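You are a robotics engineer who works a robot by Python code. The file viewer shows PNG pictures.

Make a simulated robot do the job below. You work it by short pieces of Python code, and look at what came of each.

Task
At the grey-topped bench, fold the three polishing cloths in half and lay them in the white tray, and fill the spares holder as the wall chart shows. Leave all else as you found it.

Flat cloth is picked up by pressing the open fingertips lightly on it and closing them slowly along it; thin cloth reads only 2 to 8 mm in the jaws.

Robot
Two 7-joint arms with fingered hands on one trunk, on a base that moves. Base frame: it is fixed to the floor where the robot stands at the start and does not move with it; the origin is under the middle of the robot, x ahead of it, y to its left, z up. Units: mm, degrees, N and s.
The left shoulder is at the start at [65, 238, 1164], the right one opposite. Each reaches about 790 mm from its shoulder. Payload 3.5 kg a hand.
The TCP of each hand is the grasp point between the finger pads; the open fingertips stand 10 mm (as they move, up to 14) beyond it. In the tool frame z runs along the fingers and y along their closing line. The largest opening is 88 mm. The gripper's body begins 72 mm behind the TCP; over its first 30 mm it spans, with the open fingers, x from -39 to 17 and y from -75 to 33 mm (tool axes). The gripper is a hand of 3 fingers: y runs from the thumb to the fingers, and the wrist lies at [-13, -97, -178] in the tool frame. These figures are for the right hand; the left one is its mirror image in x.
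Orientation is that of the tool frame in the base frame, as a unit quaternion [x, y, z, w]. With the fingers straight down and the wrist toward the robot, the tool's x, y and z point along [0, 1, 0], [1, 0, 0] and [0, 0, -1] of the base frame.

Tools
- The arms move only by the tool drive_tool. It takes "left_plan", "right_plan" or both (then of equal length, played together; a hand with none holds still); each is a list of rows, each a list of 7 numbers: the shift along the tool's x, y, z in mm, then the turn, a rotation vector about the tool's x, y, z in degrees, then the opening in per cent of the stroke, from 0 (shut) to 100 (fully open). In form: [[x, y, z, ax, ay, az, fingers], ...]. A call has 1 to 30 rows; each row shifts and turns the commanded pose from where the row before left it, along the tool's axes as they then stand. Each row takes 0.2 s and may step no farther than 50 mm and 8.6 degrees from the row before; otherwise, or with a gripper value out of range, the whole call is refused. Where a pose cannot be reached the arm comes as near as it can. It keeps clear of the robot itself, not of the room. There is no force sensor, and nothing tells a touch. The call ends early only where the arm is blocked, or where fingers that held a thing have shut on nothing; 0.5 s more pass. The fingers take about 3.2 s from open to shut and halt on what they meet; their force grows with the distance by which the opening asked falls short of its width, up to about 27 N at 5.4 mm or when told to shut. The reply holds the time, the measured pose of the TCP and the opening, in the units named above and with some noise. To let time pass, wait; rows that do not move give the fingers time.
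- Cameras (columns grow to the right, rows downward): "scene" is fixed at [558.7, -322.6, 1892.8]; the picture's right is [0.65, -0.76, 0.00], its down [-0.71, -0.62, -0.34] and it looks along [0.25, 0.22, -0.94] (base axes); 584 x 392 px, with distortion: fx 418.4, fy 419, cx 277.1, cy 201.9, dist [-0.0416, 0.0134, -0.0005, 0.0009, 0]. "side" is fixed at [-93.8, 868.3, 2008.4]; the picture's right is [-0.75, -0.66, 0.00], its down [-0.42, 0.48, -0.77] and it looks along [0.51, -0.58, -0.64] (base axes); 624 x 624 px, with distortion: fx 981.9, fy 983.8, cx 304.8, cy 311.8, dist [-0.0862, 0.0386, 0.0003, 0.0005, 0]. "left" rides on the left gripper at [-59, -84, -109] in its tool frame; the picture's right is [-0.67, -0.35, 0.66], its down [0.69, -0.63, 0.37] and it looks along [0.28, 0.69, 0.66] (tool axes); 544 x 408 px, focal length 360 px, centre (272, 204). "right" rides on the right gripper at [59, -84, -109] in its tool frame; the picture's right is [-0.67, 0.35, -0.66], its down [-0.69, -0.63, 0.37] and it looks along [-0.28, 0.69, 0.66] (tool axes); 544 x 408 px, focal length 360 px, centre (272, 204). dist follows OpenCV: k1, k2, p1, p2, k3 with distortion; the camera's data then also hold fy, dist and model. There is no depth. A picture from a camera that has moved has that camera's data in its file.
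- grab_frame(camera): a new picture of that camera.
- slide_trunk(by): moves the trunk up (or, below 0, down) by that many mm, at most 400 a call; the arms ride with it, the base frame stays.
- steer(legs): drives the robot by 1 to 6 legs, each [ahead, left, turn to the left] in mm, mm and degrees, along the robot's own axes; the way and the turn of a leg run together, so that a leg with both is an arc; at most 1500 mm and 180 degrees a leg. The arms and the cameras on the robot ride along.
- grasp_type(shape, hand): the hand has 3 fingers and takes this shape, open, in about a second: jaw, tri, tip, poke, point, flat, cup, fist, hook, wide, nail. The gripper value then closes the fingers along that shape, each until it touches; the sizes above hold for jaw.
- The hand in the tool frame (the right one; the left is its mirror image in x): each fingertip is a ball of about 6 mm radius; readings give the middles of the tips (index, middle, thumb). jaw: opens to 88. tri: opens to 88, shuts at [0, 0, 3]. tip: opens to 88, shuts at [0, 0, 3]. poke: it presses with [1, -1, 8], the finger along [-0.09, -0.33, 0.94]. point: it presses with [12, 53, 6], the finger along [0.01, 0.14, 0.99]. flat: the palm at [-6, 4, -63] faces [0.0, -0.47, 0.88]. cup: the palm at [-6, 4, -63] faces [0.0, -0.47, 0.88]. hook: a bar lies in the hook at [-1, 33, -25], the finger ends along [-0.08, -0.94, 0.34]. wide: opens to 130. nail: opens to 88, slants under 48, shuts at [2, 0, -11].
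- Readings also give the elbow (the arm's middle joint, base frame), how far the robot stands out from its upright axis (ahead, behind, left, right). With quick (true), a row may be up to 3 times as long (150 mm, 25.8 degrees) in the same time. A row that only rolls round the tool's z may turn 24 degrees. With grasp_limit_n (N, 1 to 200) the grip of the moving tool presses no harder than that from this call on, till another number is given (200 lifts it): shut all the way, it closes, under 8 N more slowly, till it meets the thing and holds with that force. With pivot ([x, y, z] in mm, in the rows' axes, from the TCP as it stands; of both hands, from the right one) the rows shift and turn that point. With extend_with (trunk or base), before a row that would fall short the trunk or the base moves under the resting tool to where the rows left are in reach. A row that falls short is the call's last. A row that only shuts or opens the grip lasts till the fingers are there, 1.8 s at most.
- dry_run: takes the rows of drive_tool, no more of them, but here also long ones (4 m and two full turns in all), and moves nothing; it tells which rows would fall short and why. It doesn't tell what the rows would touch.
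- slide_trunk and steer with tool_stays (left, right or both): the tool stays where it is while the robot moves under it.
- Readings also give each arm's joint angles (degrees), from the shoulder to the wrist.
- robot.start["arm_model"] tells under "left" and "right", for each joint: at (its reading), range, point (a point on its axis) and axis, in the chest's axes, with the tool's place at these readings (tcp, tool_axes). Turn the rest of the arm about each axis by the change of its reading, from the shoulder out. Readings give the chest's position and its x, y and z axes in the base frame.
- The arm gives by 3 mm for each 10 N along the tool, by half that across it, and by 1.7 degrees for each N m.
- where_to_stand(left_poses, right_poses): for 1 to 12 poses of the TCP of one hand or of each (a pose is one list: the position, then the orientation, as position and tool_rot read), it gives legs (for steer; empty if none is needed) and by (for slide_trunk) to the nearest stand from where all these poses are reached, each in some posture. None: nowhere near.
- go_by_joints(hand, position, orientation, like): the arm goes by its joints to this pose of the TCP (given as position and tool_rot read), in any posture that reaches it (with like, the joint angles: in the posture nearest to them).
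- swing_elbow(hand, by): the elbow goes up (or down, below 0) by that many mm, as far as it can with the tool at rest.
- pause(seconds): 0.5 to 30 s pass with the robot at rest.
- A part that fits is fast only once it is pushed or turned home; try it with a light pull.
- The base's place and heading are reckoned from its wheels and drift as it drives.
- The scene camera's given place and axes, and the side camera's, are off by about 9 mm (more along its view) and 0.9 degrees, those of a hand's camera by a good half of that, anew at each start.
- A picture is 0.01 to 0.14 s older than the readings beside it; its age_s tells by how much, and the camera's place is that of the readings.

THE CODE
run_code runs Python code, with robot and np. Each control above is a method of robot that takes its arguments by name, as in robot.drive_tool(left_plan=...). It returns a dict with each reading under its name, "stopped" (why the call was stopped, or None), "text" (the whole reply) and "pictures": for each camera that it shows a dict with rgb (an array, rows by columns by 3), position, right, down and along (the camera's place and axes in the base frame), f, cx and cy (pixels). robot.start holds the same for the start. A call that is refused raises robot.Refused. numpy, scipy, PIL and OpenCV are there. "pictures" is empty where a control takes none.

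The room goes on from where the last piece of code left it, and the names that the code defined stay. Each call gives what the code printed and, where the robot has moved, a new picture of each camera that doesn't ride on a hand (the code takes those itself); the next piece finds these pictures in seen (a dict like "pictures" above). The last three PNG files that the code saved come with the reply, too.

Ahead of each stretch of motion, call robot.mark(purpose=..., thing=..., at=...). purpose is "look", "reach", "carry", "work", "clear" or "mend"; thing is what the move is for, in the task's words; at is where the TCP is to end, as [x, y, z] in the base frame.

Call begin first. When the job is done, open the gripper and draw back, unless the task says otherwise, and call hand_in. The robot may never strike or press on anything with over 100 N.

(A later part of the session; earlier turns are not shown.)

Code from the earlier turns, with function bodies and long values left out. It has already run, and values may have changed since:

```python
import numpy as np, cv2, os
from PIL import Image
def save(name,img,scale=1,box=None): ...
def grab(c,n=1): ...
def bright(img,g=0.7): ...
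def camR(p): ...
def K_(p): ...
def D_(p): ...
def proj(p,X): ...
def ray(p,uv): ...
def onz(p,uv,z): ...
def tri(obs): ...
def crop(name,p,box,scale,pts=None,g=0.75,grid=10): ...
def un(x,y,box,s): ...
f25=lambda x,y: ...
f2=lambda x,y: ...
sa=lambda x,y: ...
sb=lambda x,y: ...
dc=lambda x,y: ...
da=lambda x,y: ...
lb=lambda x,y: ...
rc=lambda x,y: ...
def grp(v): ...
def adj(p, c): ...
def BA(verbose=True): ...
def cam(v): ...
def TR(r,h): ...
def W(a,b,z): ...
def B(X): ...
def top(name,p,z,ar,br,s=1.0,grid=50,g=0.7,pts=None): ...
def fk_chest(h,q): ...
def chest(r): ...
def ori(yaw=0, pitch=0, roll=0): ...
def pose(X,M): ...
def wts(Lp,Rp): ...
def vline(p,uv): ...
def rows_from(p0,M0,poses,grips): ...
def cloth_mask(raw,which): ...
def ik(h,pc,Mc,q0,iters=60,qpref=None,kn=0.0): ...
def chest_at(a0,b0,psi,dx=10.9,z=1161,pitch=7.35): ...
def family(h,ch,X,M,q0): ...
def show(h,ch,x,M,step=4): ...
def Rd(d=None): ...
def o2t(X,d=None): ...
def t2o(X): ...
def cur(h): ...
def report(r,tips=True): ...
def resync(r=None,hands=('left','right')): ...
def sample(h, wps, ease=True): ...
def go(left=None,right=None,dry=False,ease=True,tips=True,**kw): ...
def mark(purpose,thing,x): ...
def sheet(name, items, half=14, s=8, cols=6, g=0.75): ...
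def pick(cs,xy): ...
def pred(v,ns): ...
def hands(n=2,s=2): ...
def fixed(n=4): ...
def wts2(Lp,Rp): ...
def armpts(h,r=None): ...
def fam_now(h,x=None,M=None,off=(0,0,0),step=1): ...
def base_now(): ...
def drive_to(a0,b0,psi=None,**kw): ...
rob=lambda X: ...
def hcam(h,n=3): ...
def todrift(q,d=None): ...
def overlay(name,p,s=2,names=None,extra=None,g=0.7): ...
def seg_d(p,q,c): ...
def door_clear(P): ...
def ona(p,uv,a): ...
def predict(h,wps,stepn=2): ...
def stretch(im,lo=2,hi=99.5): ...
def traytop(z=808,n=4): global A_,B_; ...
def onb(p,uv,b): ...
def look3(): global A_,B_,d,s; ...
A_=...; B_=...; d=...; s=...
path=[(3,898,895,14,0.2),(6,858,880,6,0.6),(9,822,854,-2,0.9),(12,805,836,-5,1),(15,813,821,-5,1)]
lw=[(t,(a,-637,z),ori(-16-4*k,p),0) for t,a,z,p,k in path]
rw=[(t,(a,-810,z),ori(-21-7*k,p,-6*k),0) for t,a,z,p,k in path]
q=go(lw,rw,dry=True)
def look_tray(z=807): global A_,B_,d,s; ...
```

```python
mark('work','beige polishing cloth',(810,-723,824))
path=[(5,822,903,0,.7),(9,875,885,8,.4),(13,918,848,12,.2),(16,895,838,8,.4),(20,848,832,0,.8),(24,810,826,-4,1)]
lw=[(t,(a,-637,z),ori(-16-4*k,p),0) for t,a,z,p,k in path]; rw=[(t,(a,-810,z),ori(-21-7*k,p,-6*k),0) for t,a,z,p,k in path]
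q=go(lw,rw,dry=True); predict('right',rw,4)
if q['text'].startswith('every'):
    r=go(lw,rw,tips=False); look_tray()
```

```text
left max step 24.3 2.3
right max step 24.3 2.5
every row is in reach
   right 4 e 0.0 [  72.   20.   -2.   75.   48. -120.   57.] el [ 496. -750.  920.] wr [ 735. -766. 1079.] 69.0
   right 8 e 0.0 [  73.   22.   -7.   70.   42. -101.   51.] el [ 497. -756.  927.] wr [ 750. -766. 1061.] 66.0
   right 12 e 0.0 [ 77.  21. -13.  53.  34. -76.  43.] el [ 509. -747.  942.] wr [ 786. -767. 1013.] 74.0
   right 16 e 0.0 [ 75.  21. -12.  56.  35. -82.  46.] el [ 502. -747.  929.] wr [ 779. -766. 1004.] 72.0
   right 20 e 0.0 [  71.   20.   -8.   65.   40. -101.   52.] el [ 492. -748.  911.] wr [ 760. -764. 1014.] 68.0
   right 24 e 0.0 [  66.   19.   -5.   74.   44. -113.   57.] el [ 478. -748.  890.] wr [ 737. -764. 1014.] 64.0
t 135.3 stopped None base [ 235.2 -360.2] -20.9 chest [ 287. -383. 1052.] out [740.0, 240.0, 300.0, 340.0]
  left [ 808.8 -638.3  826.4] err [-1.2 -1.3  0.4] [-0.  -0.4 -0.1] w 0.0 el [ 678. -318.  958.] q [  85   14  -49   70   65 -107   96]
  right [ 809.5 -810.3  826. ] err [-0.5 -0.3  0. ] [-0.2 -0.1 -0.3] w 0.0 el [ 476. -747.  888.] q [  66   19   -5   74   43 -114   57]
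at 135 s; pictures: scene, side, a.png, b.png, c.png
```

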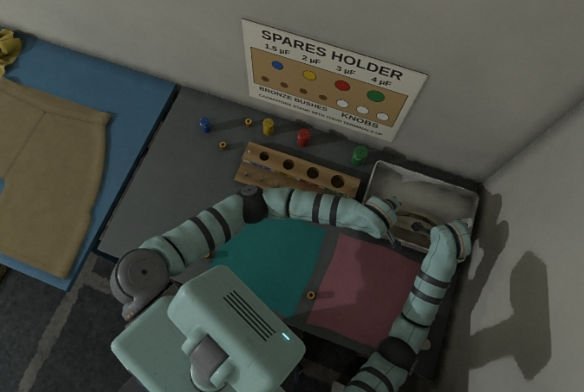

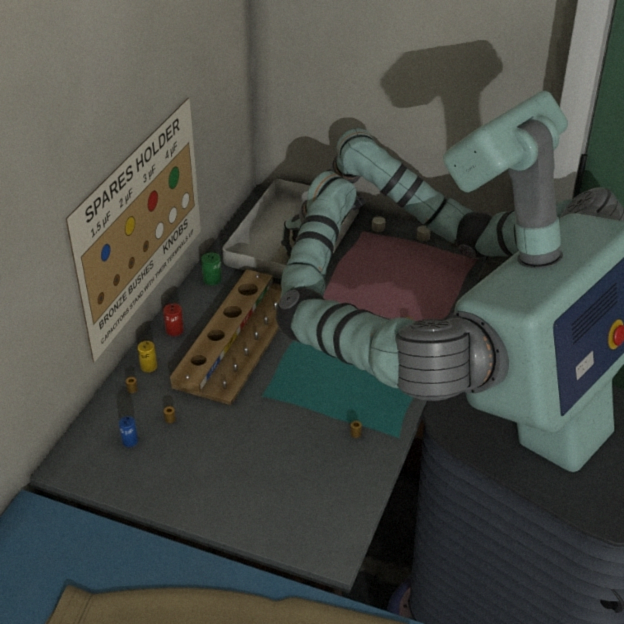

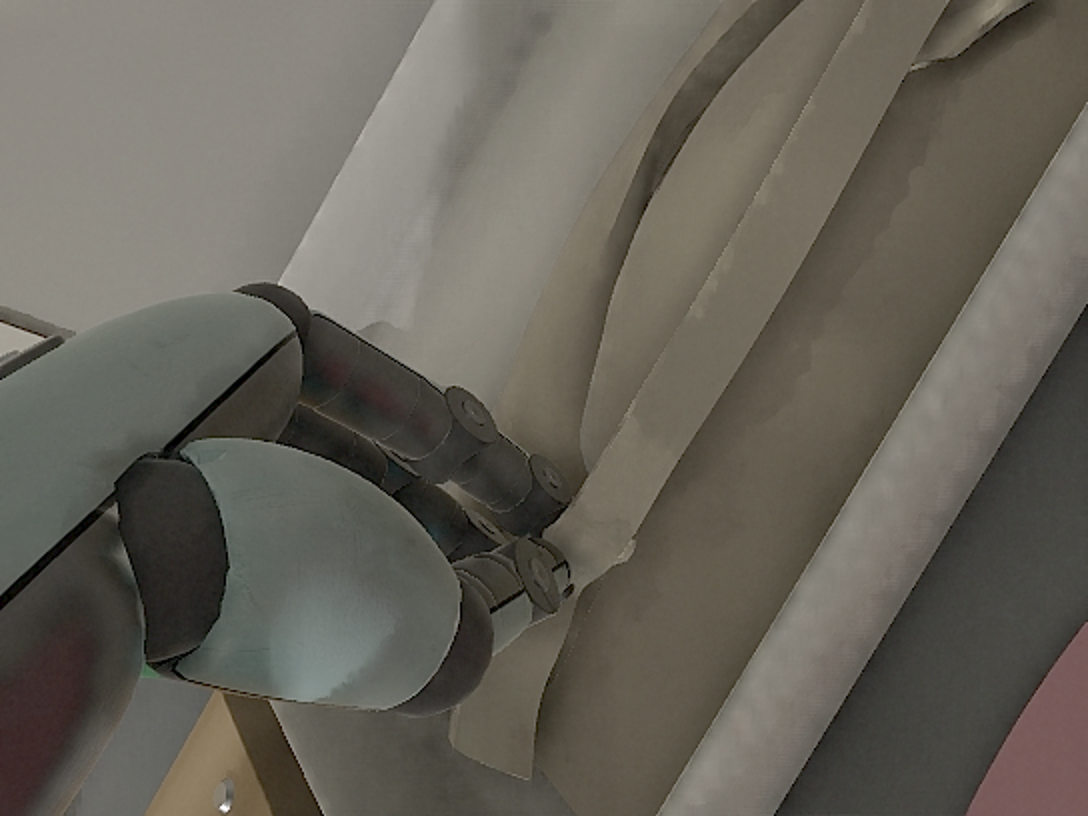

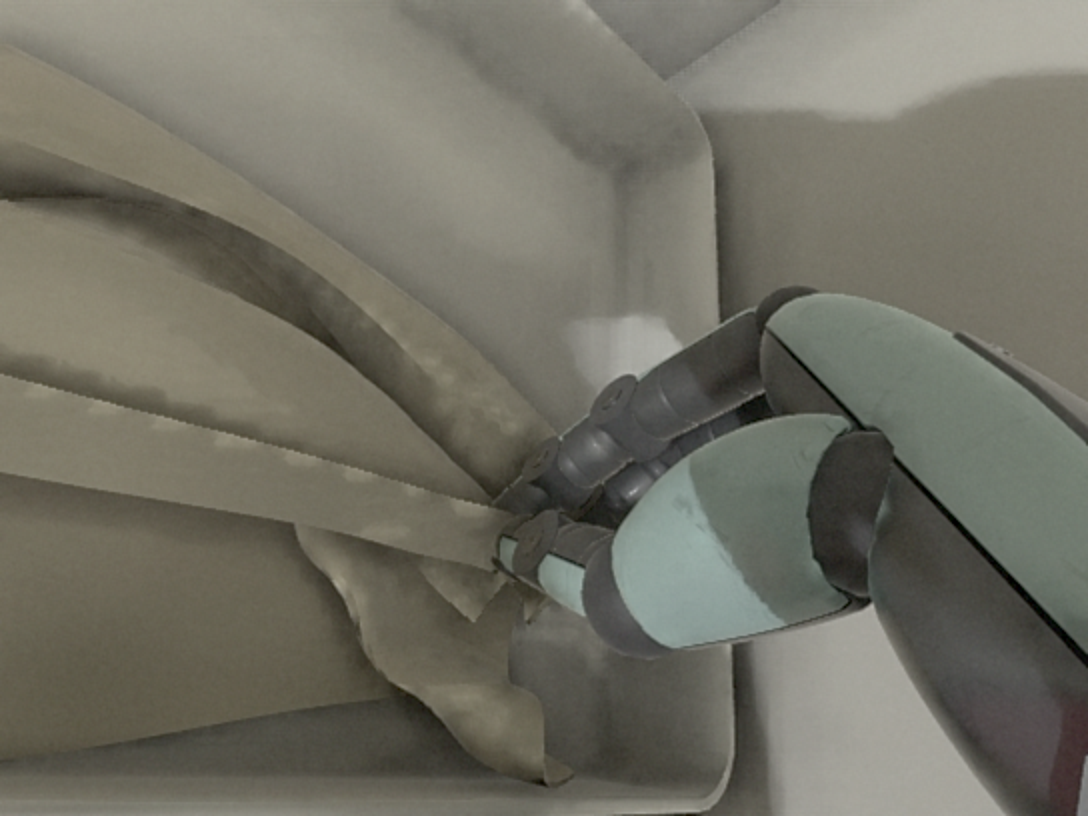

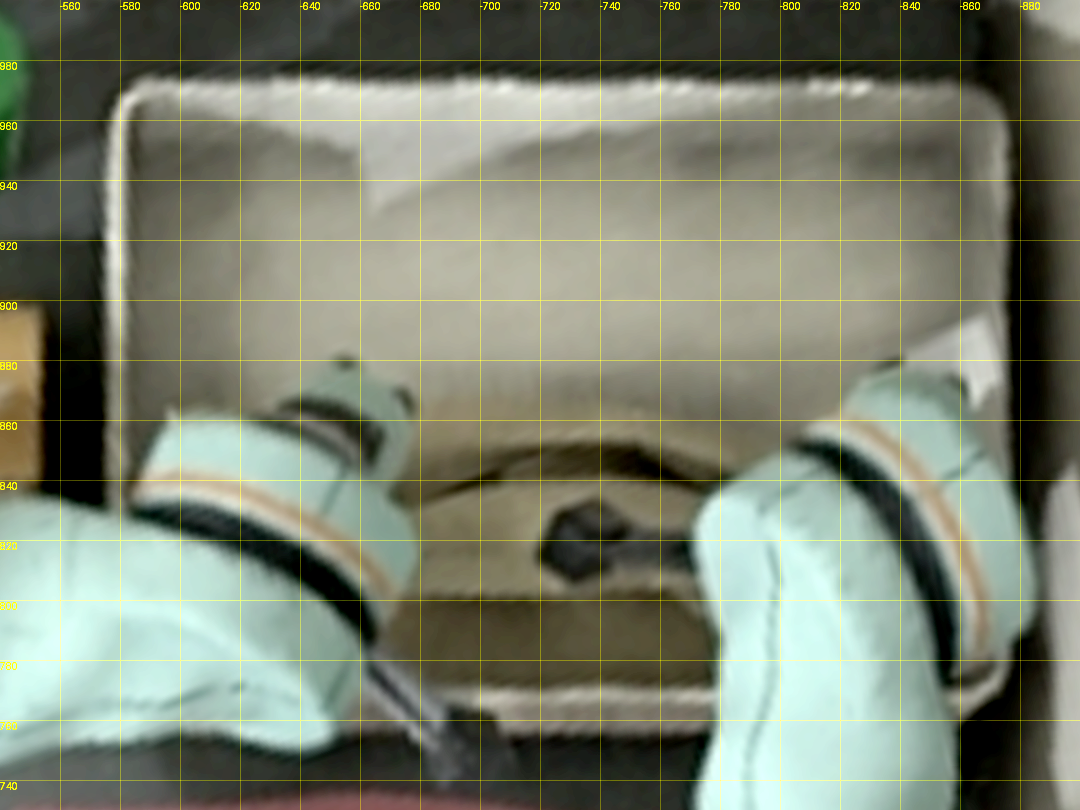

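```python
mark('mend','beige polishing cloth',(775,-722,1050))
lw=[(6,(815,-637,920),ori(-18,0),0),(16,(775,-635,1062),ori(-16,5),0)]
rw=[(6,(815,-810,918),ori(-25,0,-3),0),(16,(773,-808,1052),ori(-21,5),0)]
q=go(lw,rw,dry=True); predict('right',rw,4)
if q['text'].startswith('every'):
    r=go(lw,rw,tips=False); look3()
```

```text
left max step 20.6 1.0
right max step 20.2 1.3
every row is in reach
   right 4 e 0.0 [  70.   19.   -1.   77.   48. -119.   57.] el [ 490. -750.  907.] wr [ 729. -768. 1066.] 67.0
   right 8 e 0.0 [  76.   20.    3.   80.   53. -128.   58.] el [ 505. -750.  934.] wr [ 714. -773. 1130.] 71.0
   right 12 e 0.0 [  81.   19.   11.   85.   61. -142.   62.] el [ 518. -743.  959.] wr [ 681. -777. 1193.] 78.0
   right 16 e 0.0 [  84.   17.   16.   87.   66. -152.   65.] el [ 527. -734.  974.] wr [ 661. -779. 1224.] 84.0
t 138.9 stopped None base [ 235.2 -360.2] -20.9 chest [ 286. -383. 1053.] out [700.0, 240.0, 300.0, 300.0]
  left [ 774.2 -636.2 1062.8] err [-0.8 -1.2  0.8] [-0.1  0.1  0.1] w 0.0 el [ 680. -345. 1084.] q [ 107   16  -40   75   92 -142  119]
  right [ 772.2 -808.2 1052.6] err [-0.8 -0.2  0.6] [-0.1  0.  -0. ] w 0.0 el [ 525. -732.  975.] q [  84   17   16   88   66 -152   65]
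at 140 s; pictures: scene, side, a.png, b.png, c.png
```

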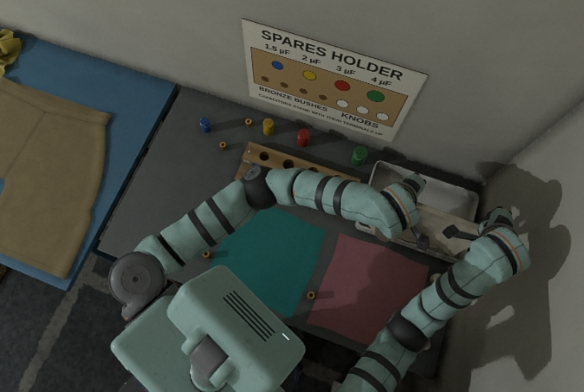

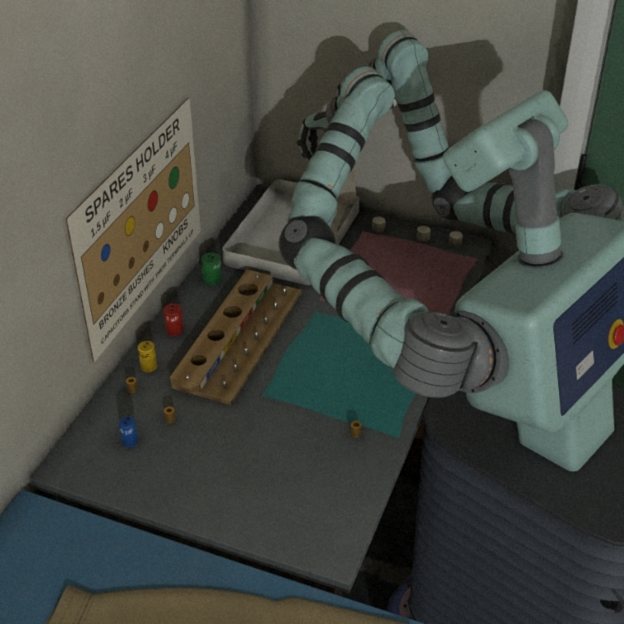

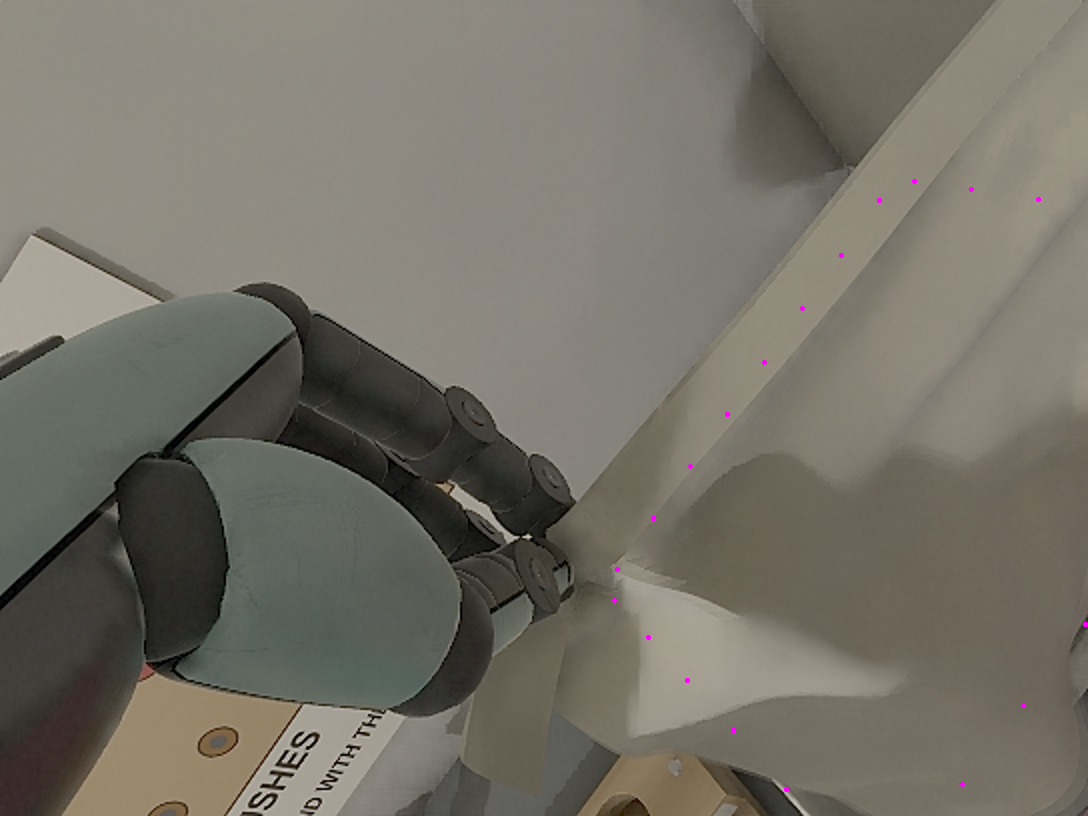

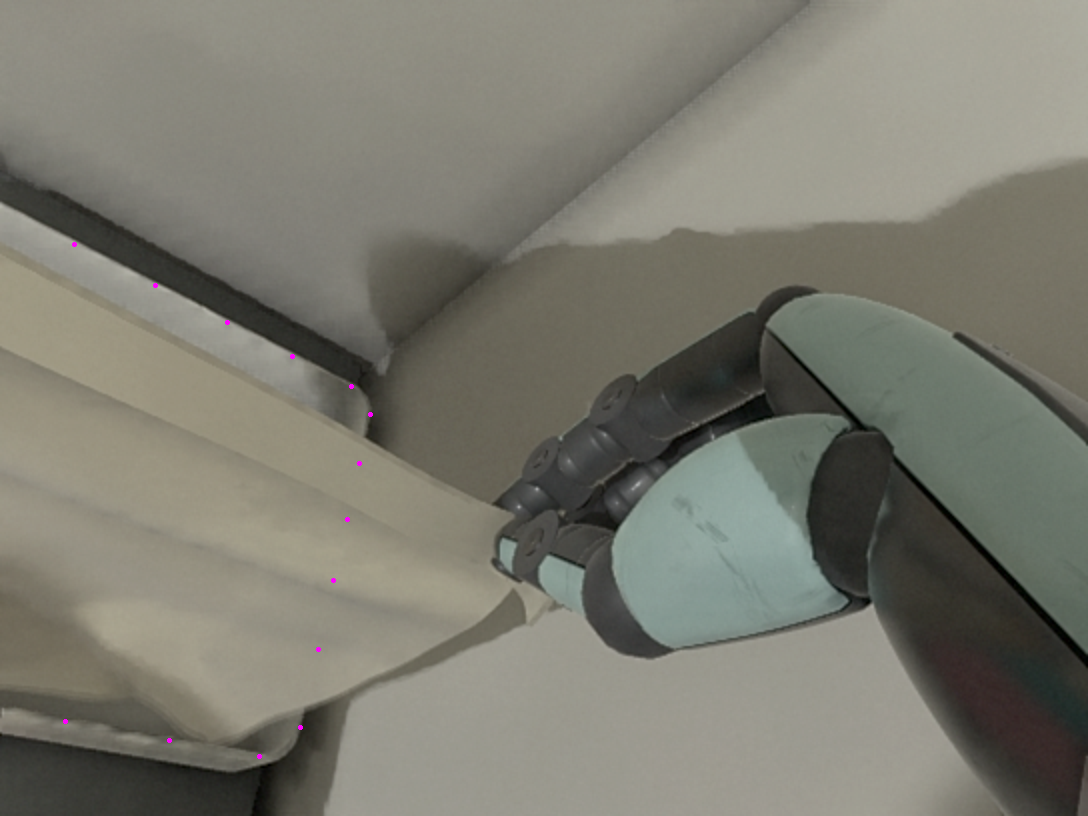

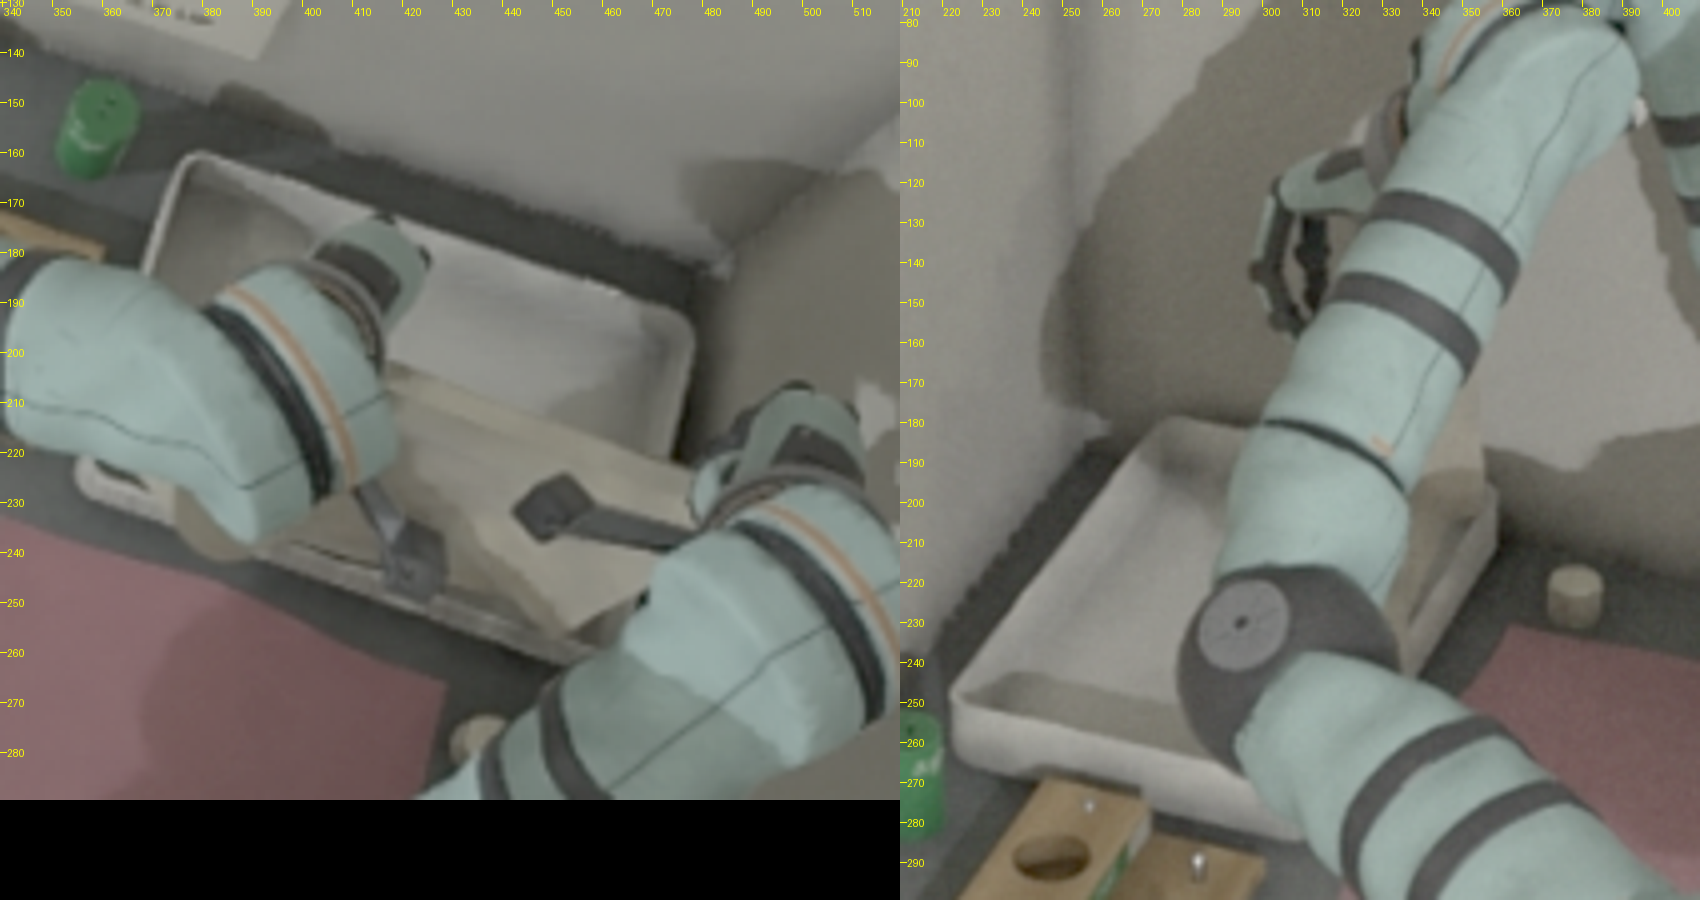

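```python
mark('carry','beige polishing cloth',(930,-722,910))
path=[(4,785,1028,10,5),(7,818,1010,10,7),(10,860,980,8,10),(13,898,944,7,14),(16,930,910,6,16)]
lw=[(t,(a,-638,z+dz),ori(-16,p),0) for t,a,z,dz,p in path]; rw=[(t,(a,-810,z),ori(-21,p),0) for t,a,z,dz,p in path]
q=go(lw,rw,dry=True)
if q['text'].startswith('every'):
    r=go(lw,rw,tips=False); print(door_clear(armpts('right')))
    s,d=fixed(3); A_=hcam('left',1);B_=hcam('right',1)
    im,_=top(None,s,806,(730,1000),(-900,-540),3,20,g=0.6); stretch(im).save('a.png')
    im,_=top(None,d,806,(730,1000),(-900,-540),3,20,g=0.6); stretch(im).save('b.png')
    Image.fromarray(bright(np.hstack([A_['rgb'],B_['rgb']]),0.6)).resize((1632,612)).save('c.png')
```

```text
left max step 19.7 1.5
right max step 19.4 1.5
every row is in reach
t 143.8 stopped None base [ 235.2 -360.2] -20.9 chest [ 287. -383. 1053.] out [840.0, 240.0, 300.0, 320.0]
  left [ 929.7 -638.8  916.8] err [-0.3 -0.8  0.8] [0.2 0.2 0. ] w 0.0 el [ 691. -321. 1015.] q [ 95  18 -51  57  49 -88  86]
  right [ 930.1 -810.4  910.4] err [ 0.1 -0.4  0.4] [-0.1  0.1 -0. ] w 0.0 el [ 518. -742.  965.] q [ 82  20  -9  52  34 -75  40]
78.0
at 144 s; pictures: scene, side, a.png, b.png, c.png
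```

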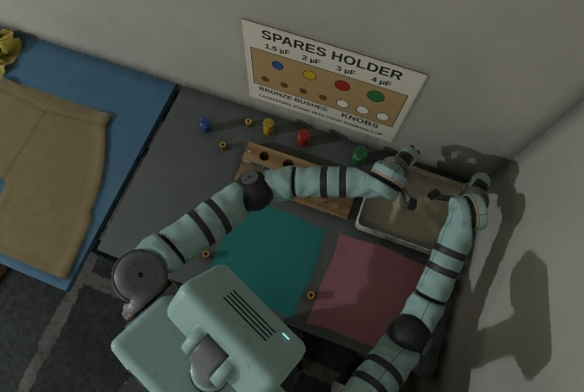

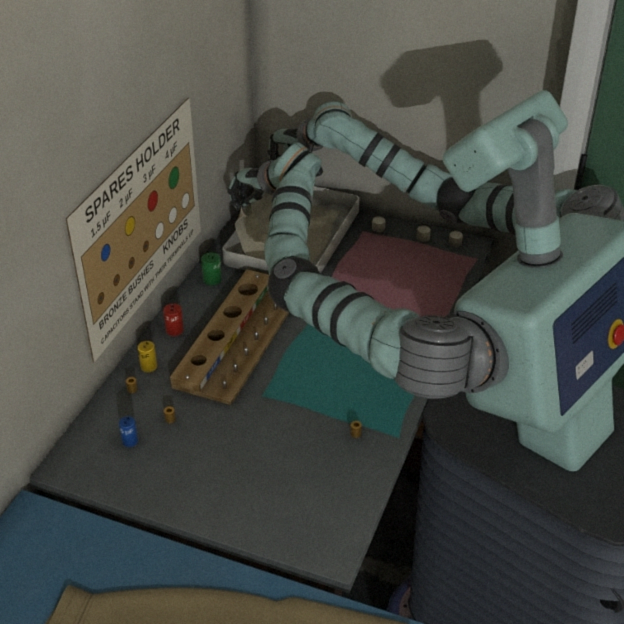

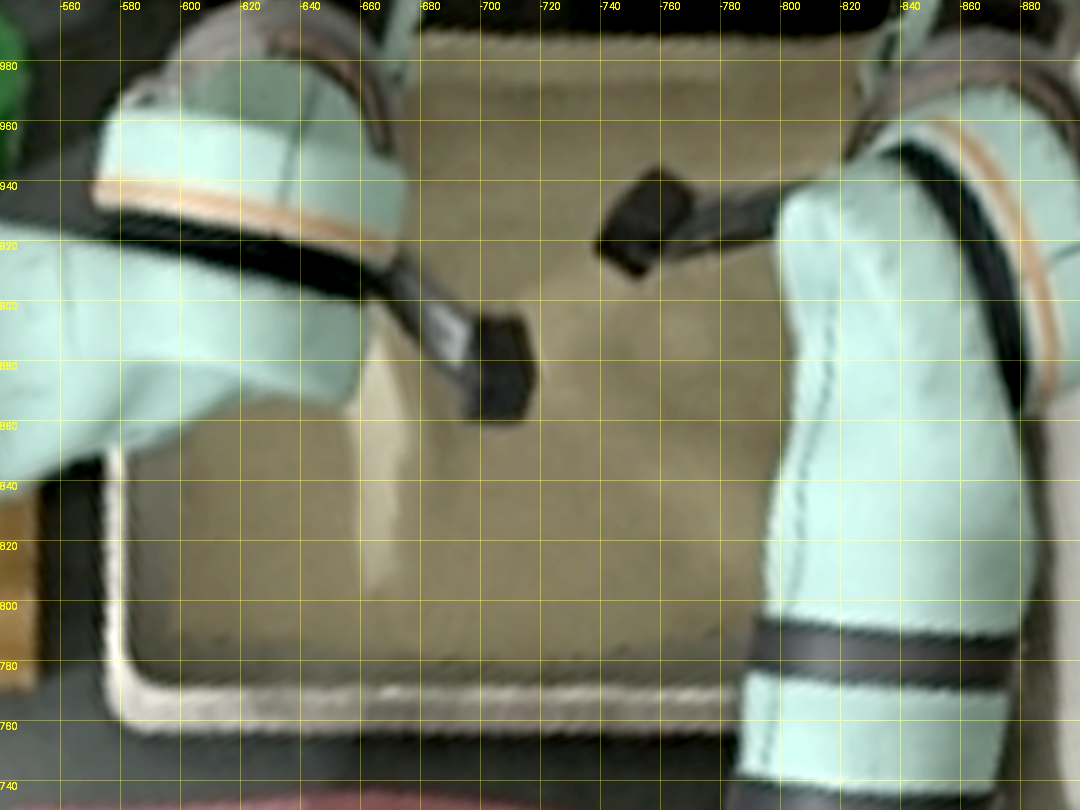

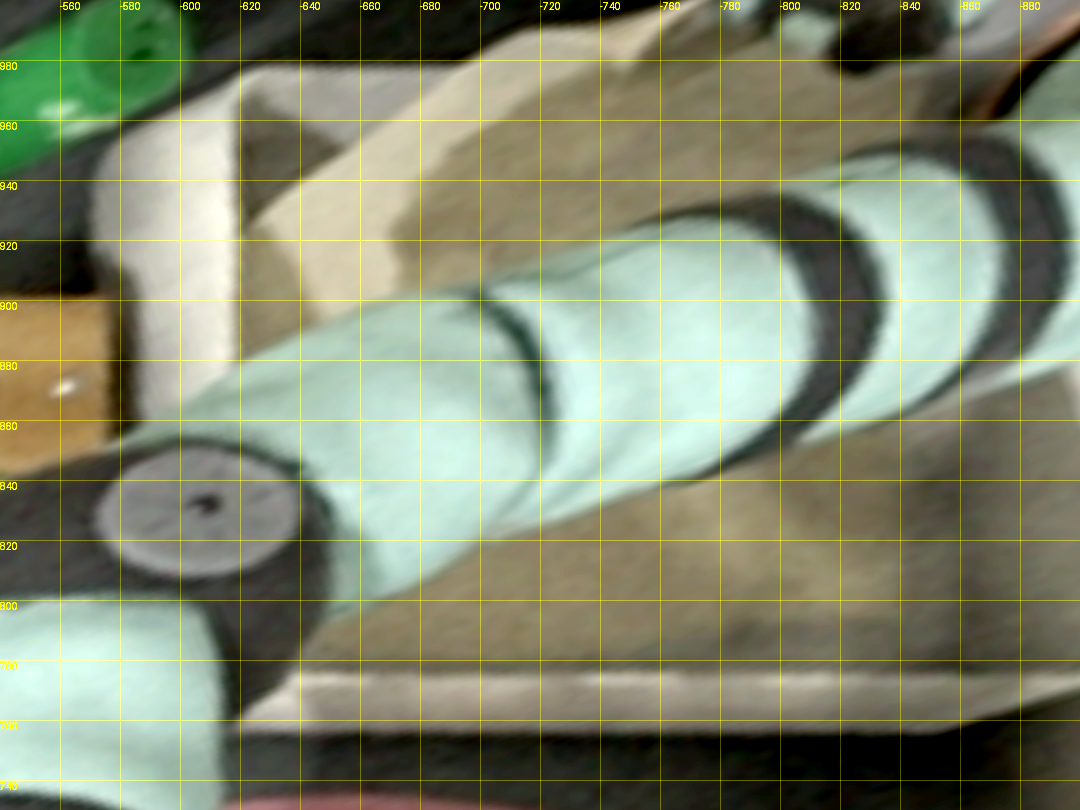

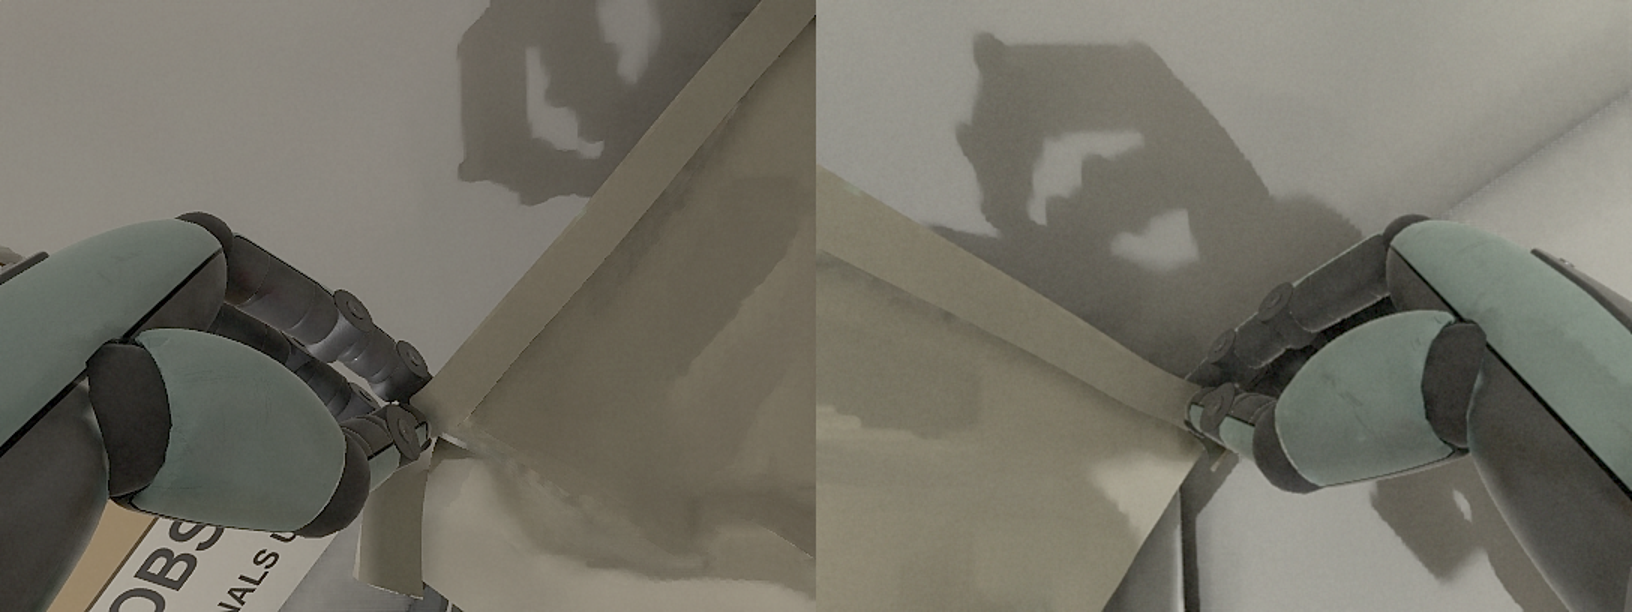

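```python
mark('work','beige polishing cloth',(811,-724,821))
path=[(3,935,897,16,0),(7,892,897,10,.3),(10,864,870,5,.6),(13,836,843,0,.9),(16,811,821,-4,1)]
lw=[(t,(a,-638,z),ori(-16-4*k,p),0) for t,a,z,p,k in path]; rw=[(t,(a,-811,z),ori(-21-7*k,p,-6*k),0) for t,a,z,p,k in path]
q=go(lw,rw,dry=True)
if q['text'].startswith('every'):
    r=go(lw,rw,tips=False); look_tray()
```

```text
left max step 14.3 2.0
right max step 14.3 2.2
every row is in reach
t 147.4 stopped None base [ 235.2 -360.2] -20.9 chest [ 286. -382. 1053.] out [740.0, 240.0, 300.0, 330.0]
  left [ 810.1 -638.9  821.2] err [-0.9 -0.9  0.2] [ 0.1 -0.3 -0.1] w 0.0 el [ 676. -319.  957.] q [  84   14  -49   69   64 -106   94]
  right [ 810.  -811.1  821.3] err [-1.  -0.1  0.3] [-0.1  0.  -0. ] w 0.0 el [ 476. -740.  886.] q [  66   18   -3   74   41 -112   55]
at 147 s; pictures: scene, side, a.png, b.png, c.png
```

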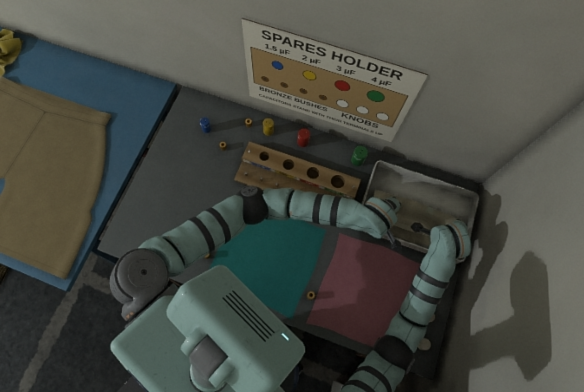

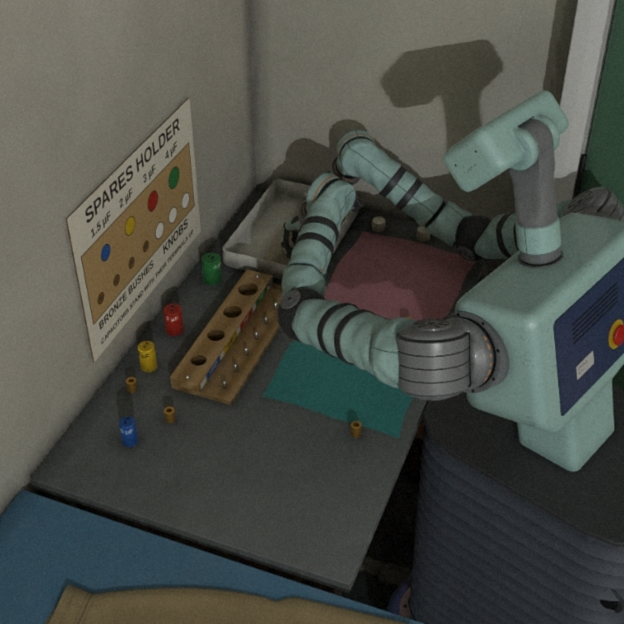

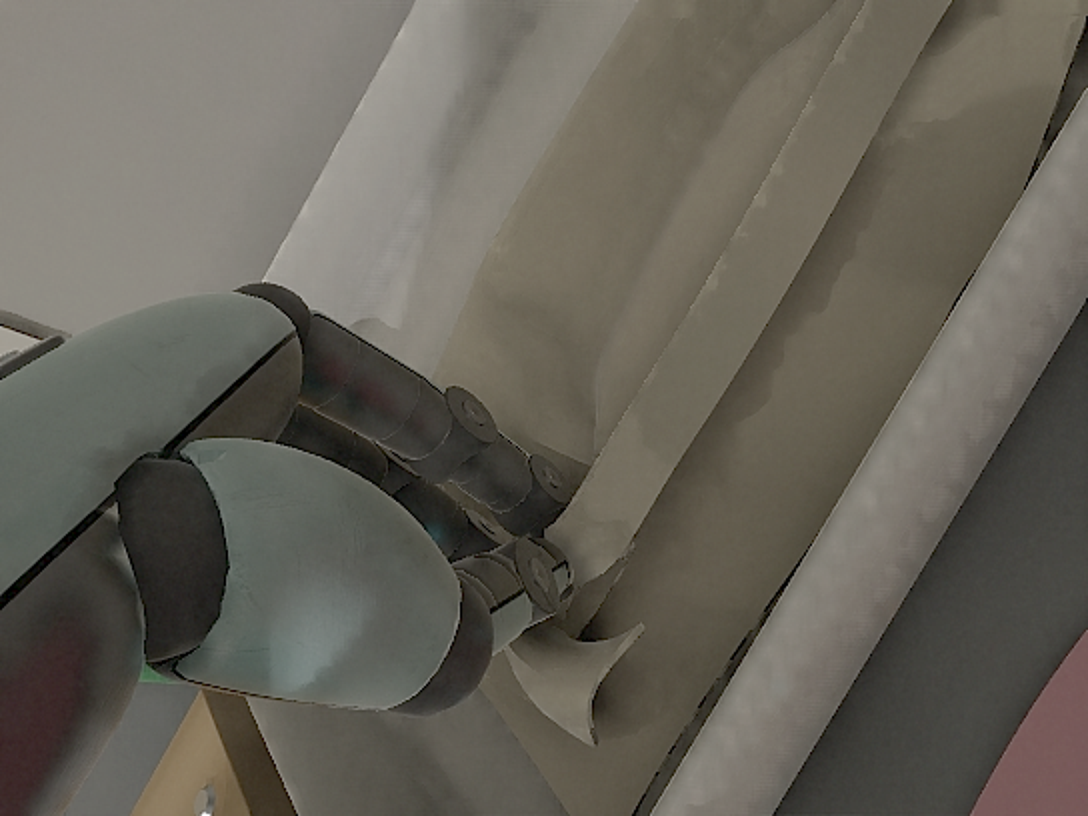

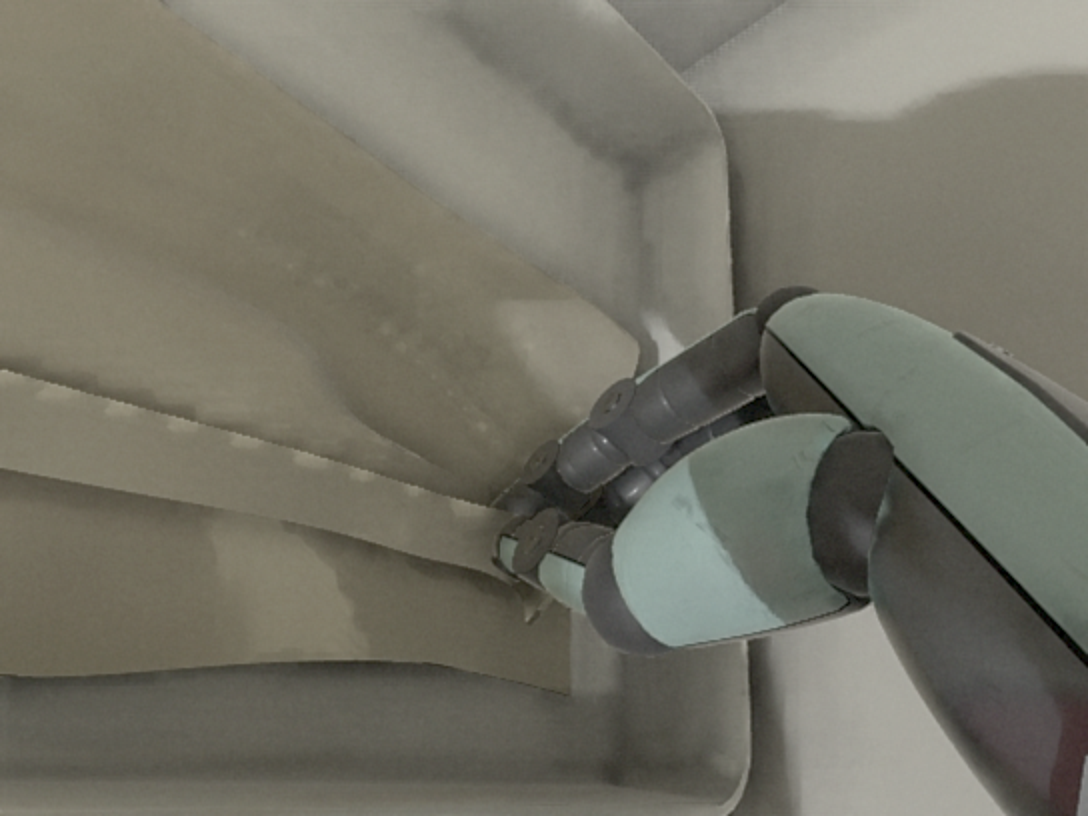

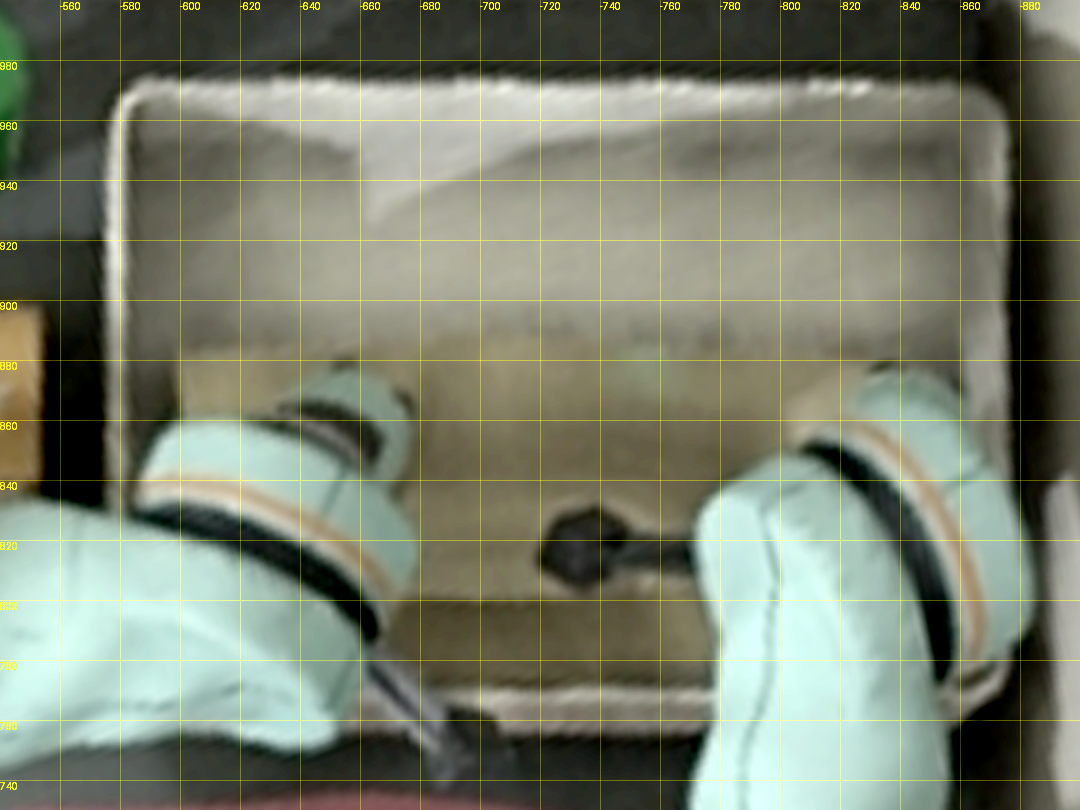

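```python
ML_=ori(-18,0); MR_=ori(-26,0,-2)
def back(M,x,dist): 
    v=B(M[:,1]); return (x[0]-v[0]*dist,x[1]-v[1]*dist,x[2])
xl=(838,-640,815); xr=(838,-812,815)
lw=[(2,(811,-638,815),ML_,0),(7,xl,ML_,0),(8,None,None,0),(14,back(ML_,xl,13),ML_,32),(15,None,None,32),(20,(828,-636,880),ML_,36)]
rw=[(2,(811,-811,815),MR_,0),(7,xr,MR_,0),(8,None,None,0),(14,back(MR_,xr,13),MR_,32),(15,None,None,32),(20,(828,-806,880),MR_,36)]
q=go(lw,rw,dry=True); predict('right',rw,4)
if q['text'].startswith('every'):
    mark('clear','beige polishing cloth',(828,-721,880))
    r=go(lw,rw,tips=False); look_tray()
```

```text
left max step 19.3 2.2
right max step 19.2 3.0
every row is in reach
   right 4 e 0.0 [  63.   19.   -4.   75.   41. -103.   51.] el [ 468. -748.  877.] wr [ 728. -774.  996.] 61.0
   right 8 e 0.0 [ 67.  19.  -5.  69.  40. -99.  50.] el [ 479. -747.  891.] wr [ 745. -774.  996.] 65.0
   right 12 e 0.0 [  65.   19.   -4.   72.   40. -102.   51.] el [ 474. -746.  883.] wr [ 737. -770.  996.] 64.0
   right 16 e 0.0 [  65.   18.   -4.   74.   41. -104.   52.] el [ 474. -745.  883.] wr [ 734. -768. 1003.] 64.0
   right 20 e 0.0 [  71.   18.   -0.   75.   44. -114.   54.] el [ 493. -743.  909.] wr [ 736. -768. 1061.] 71.0
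t 151.7 stopped None base [ 235.2 -360.2] -20.9 chest [ 286. -383. 1054.] out [760.0, 240.0, 300.0, 320.0]
  left [ 827.8 -636.1  881.2] err [-0.2 -0.1  1.2] [-0.1 -0.2 -0.2] w 31.8 el [ 684. -319.  985.] q [  89   16  -46   71   67 -111   97]
  right [ 826.9 -806.6  880.1] err [-1.1 -0.6  0.1] [-0.3  0.  -0.1] w 29.7 el [ 491. -740.  908.] q [  70   18    0   75   44 -114   54]
at 152 s; pictures: scene, side, a.png, b.png, c.png
```

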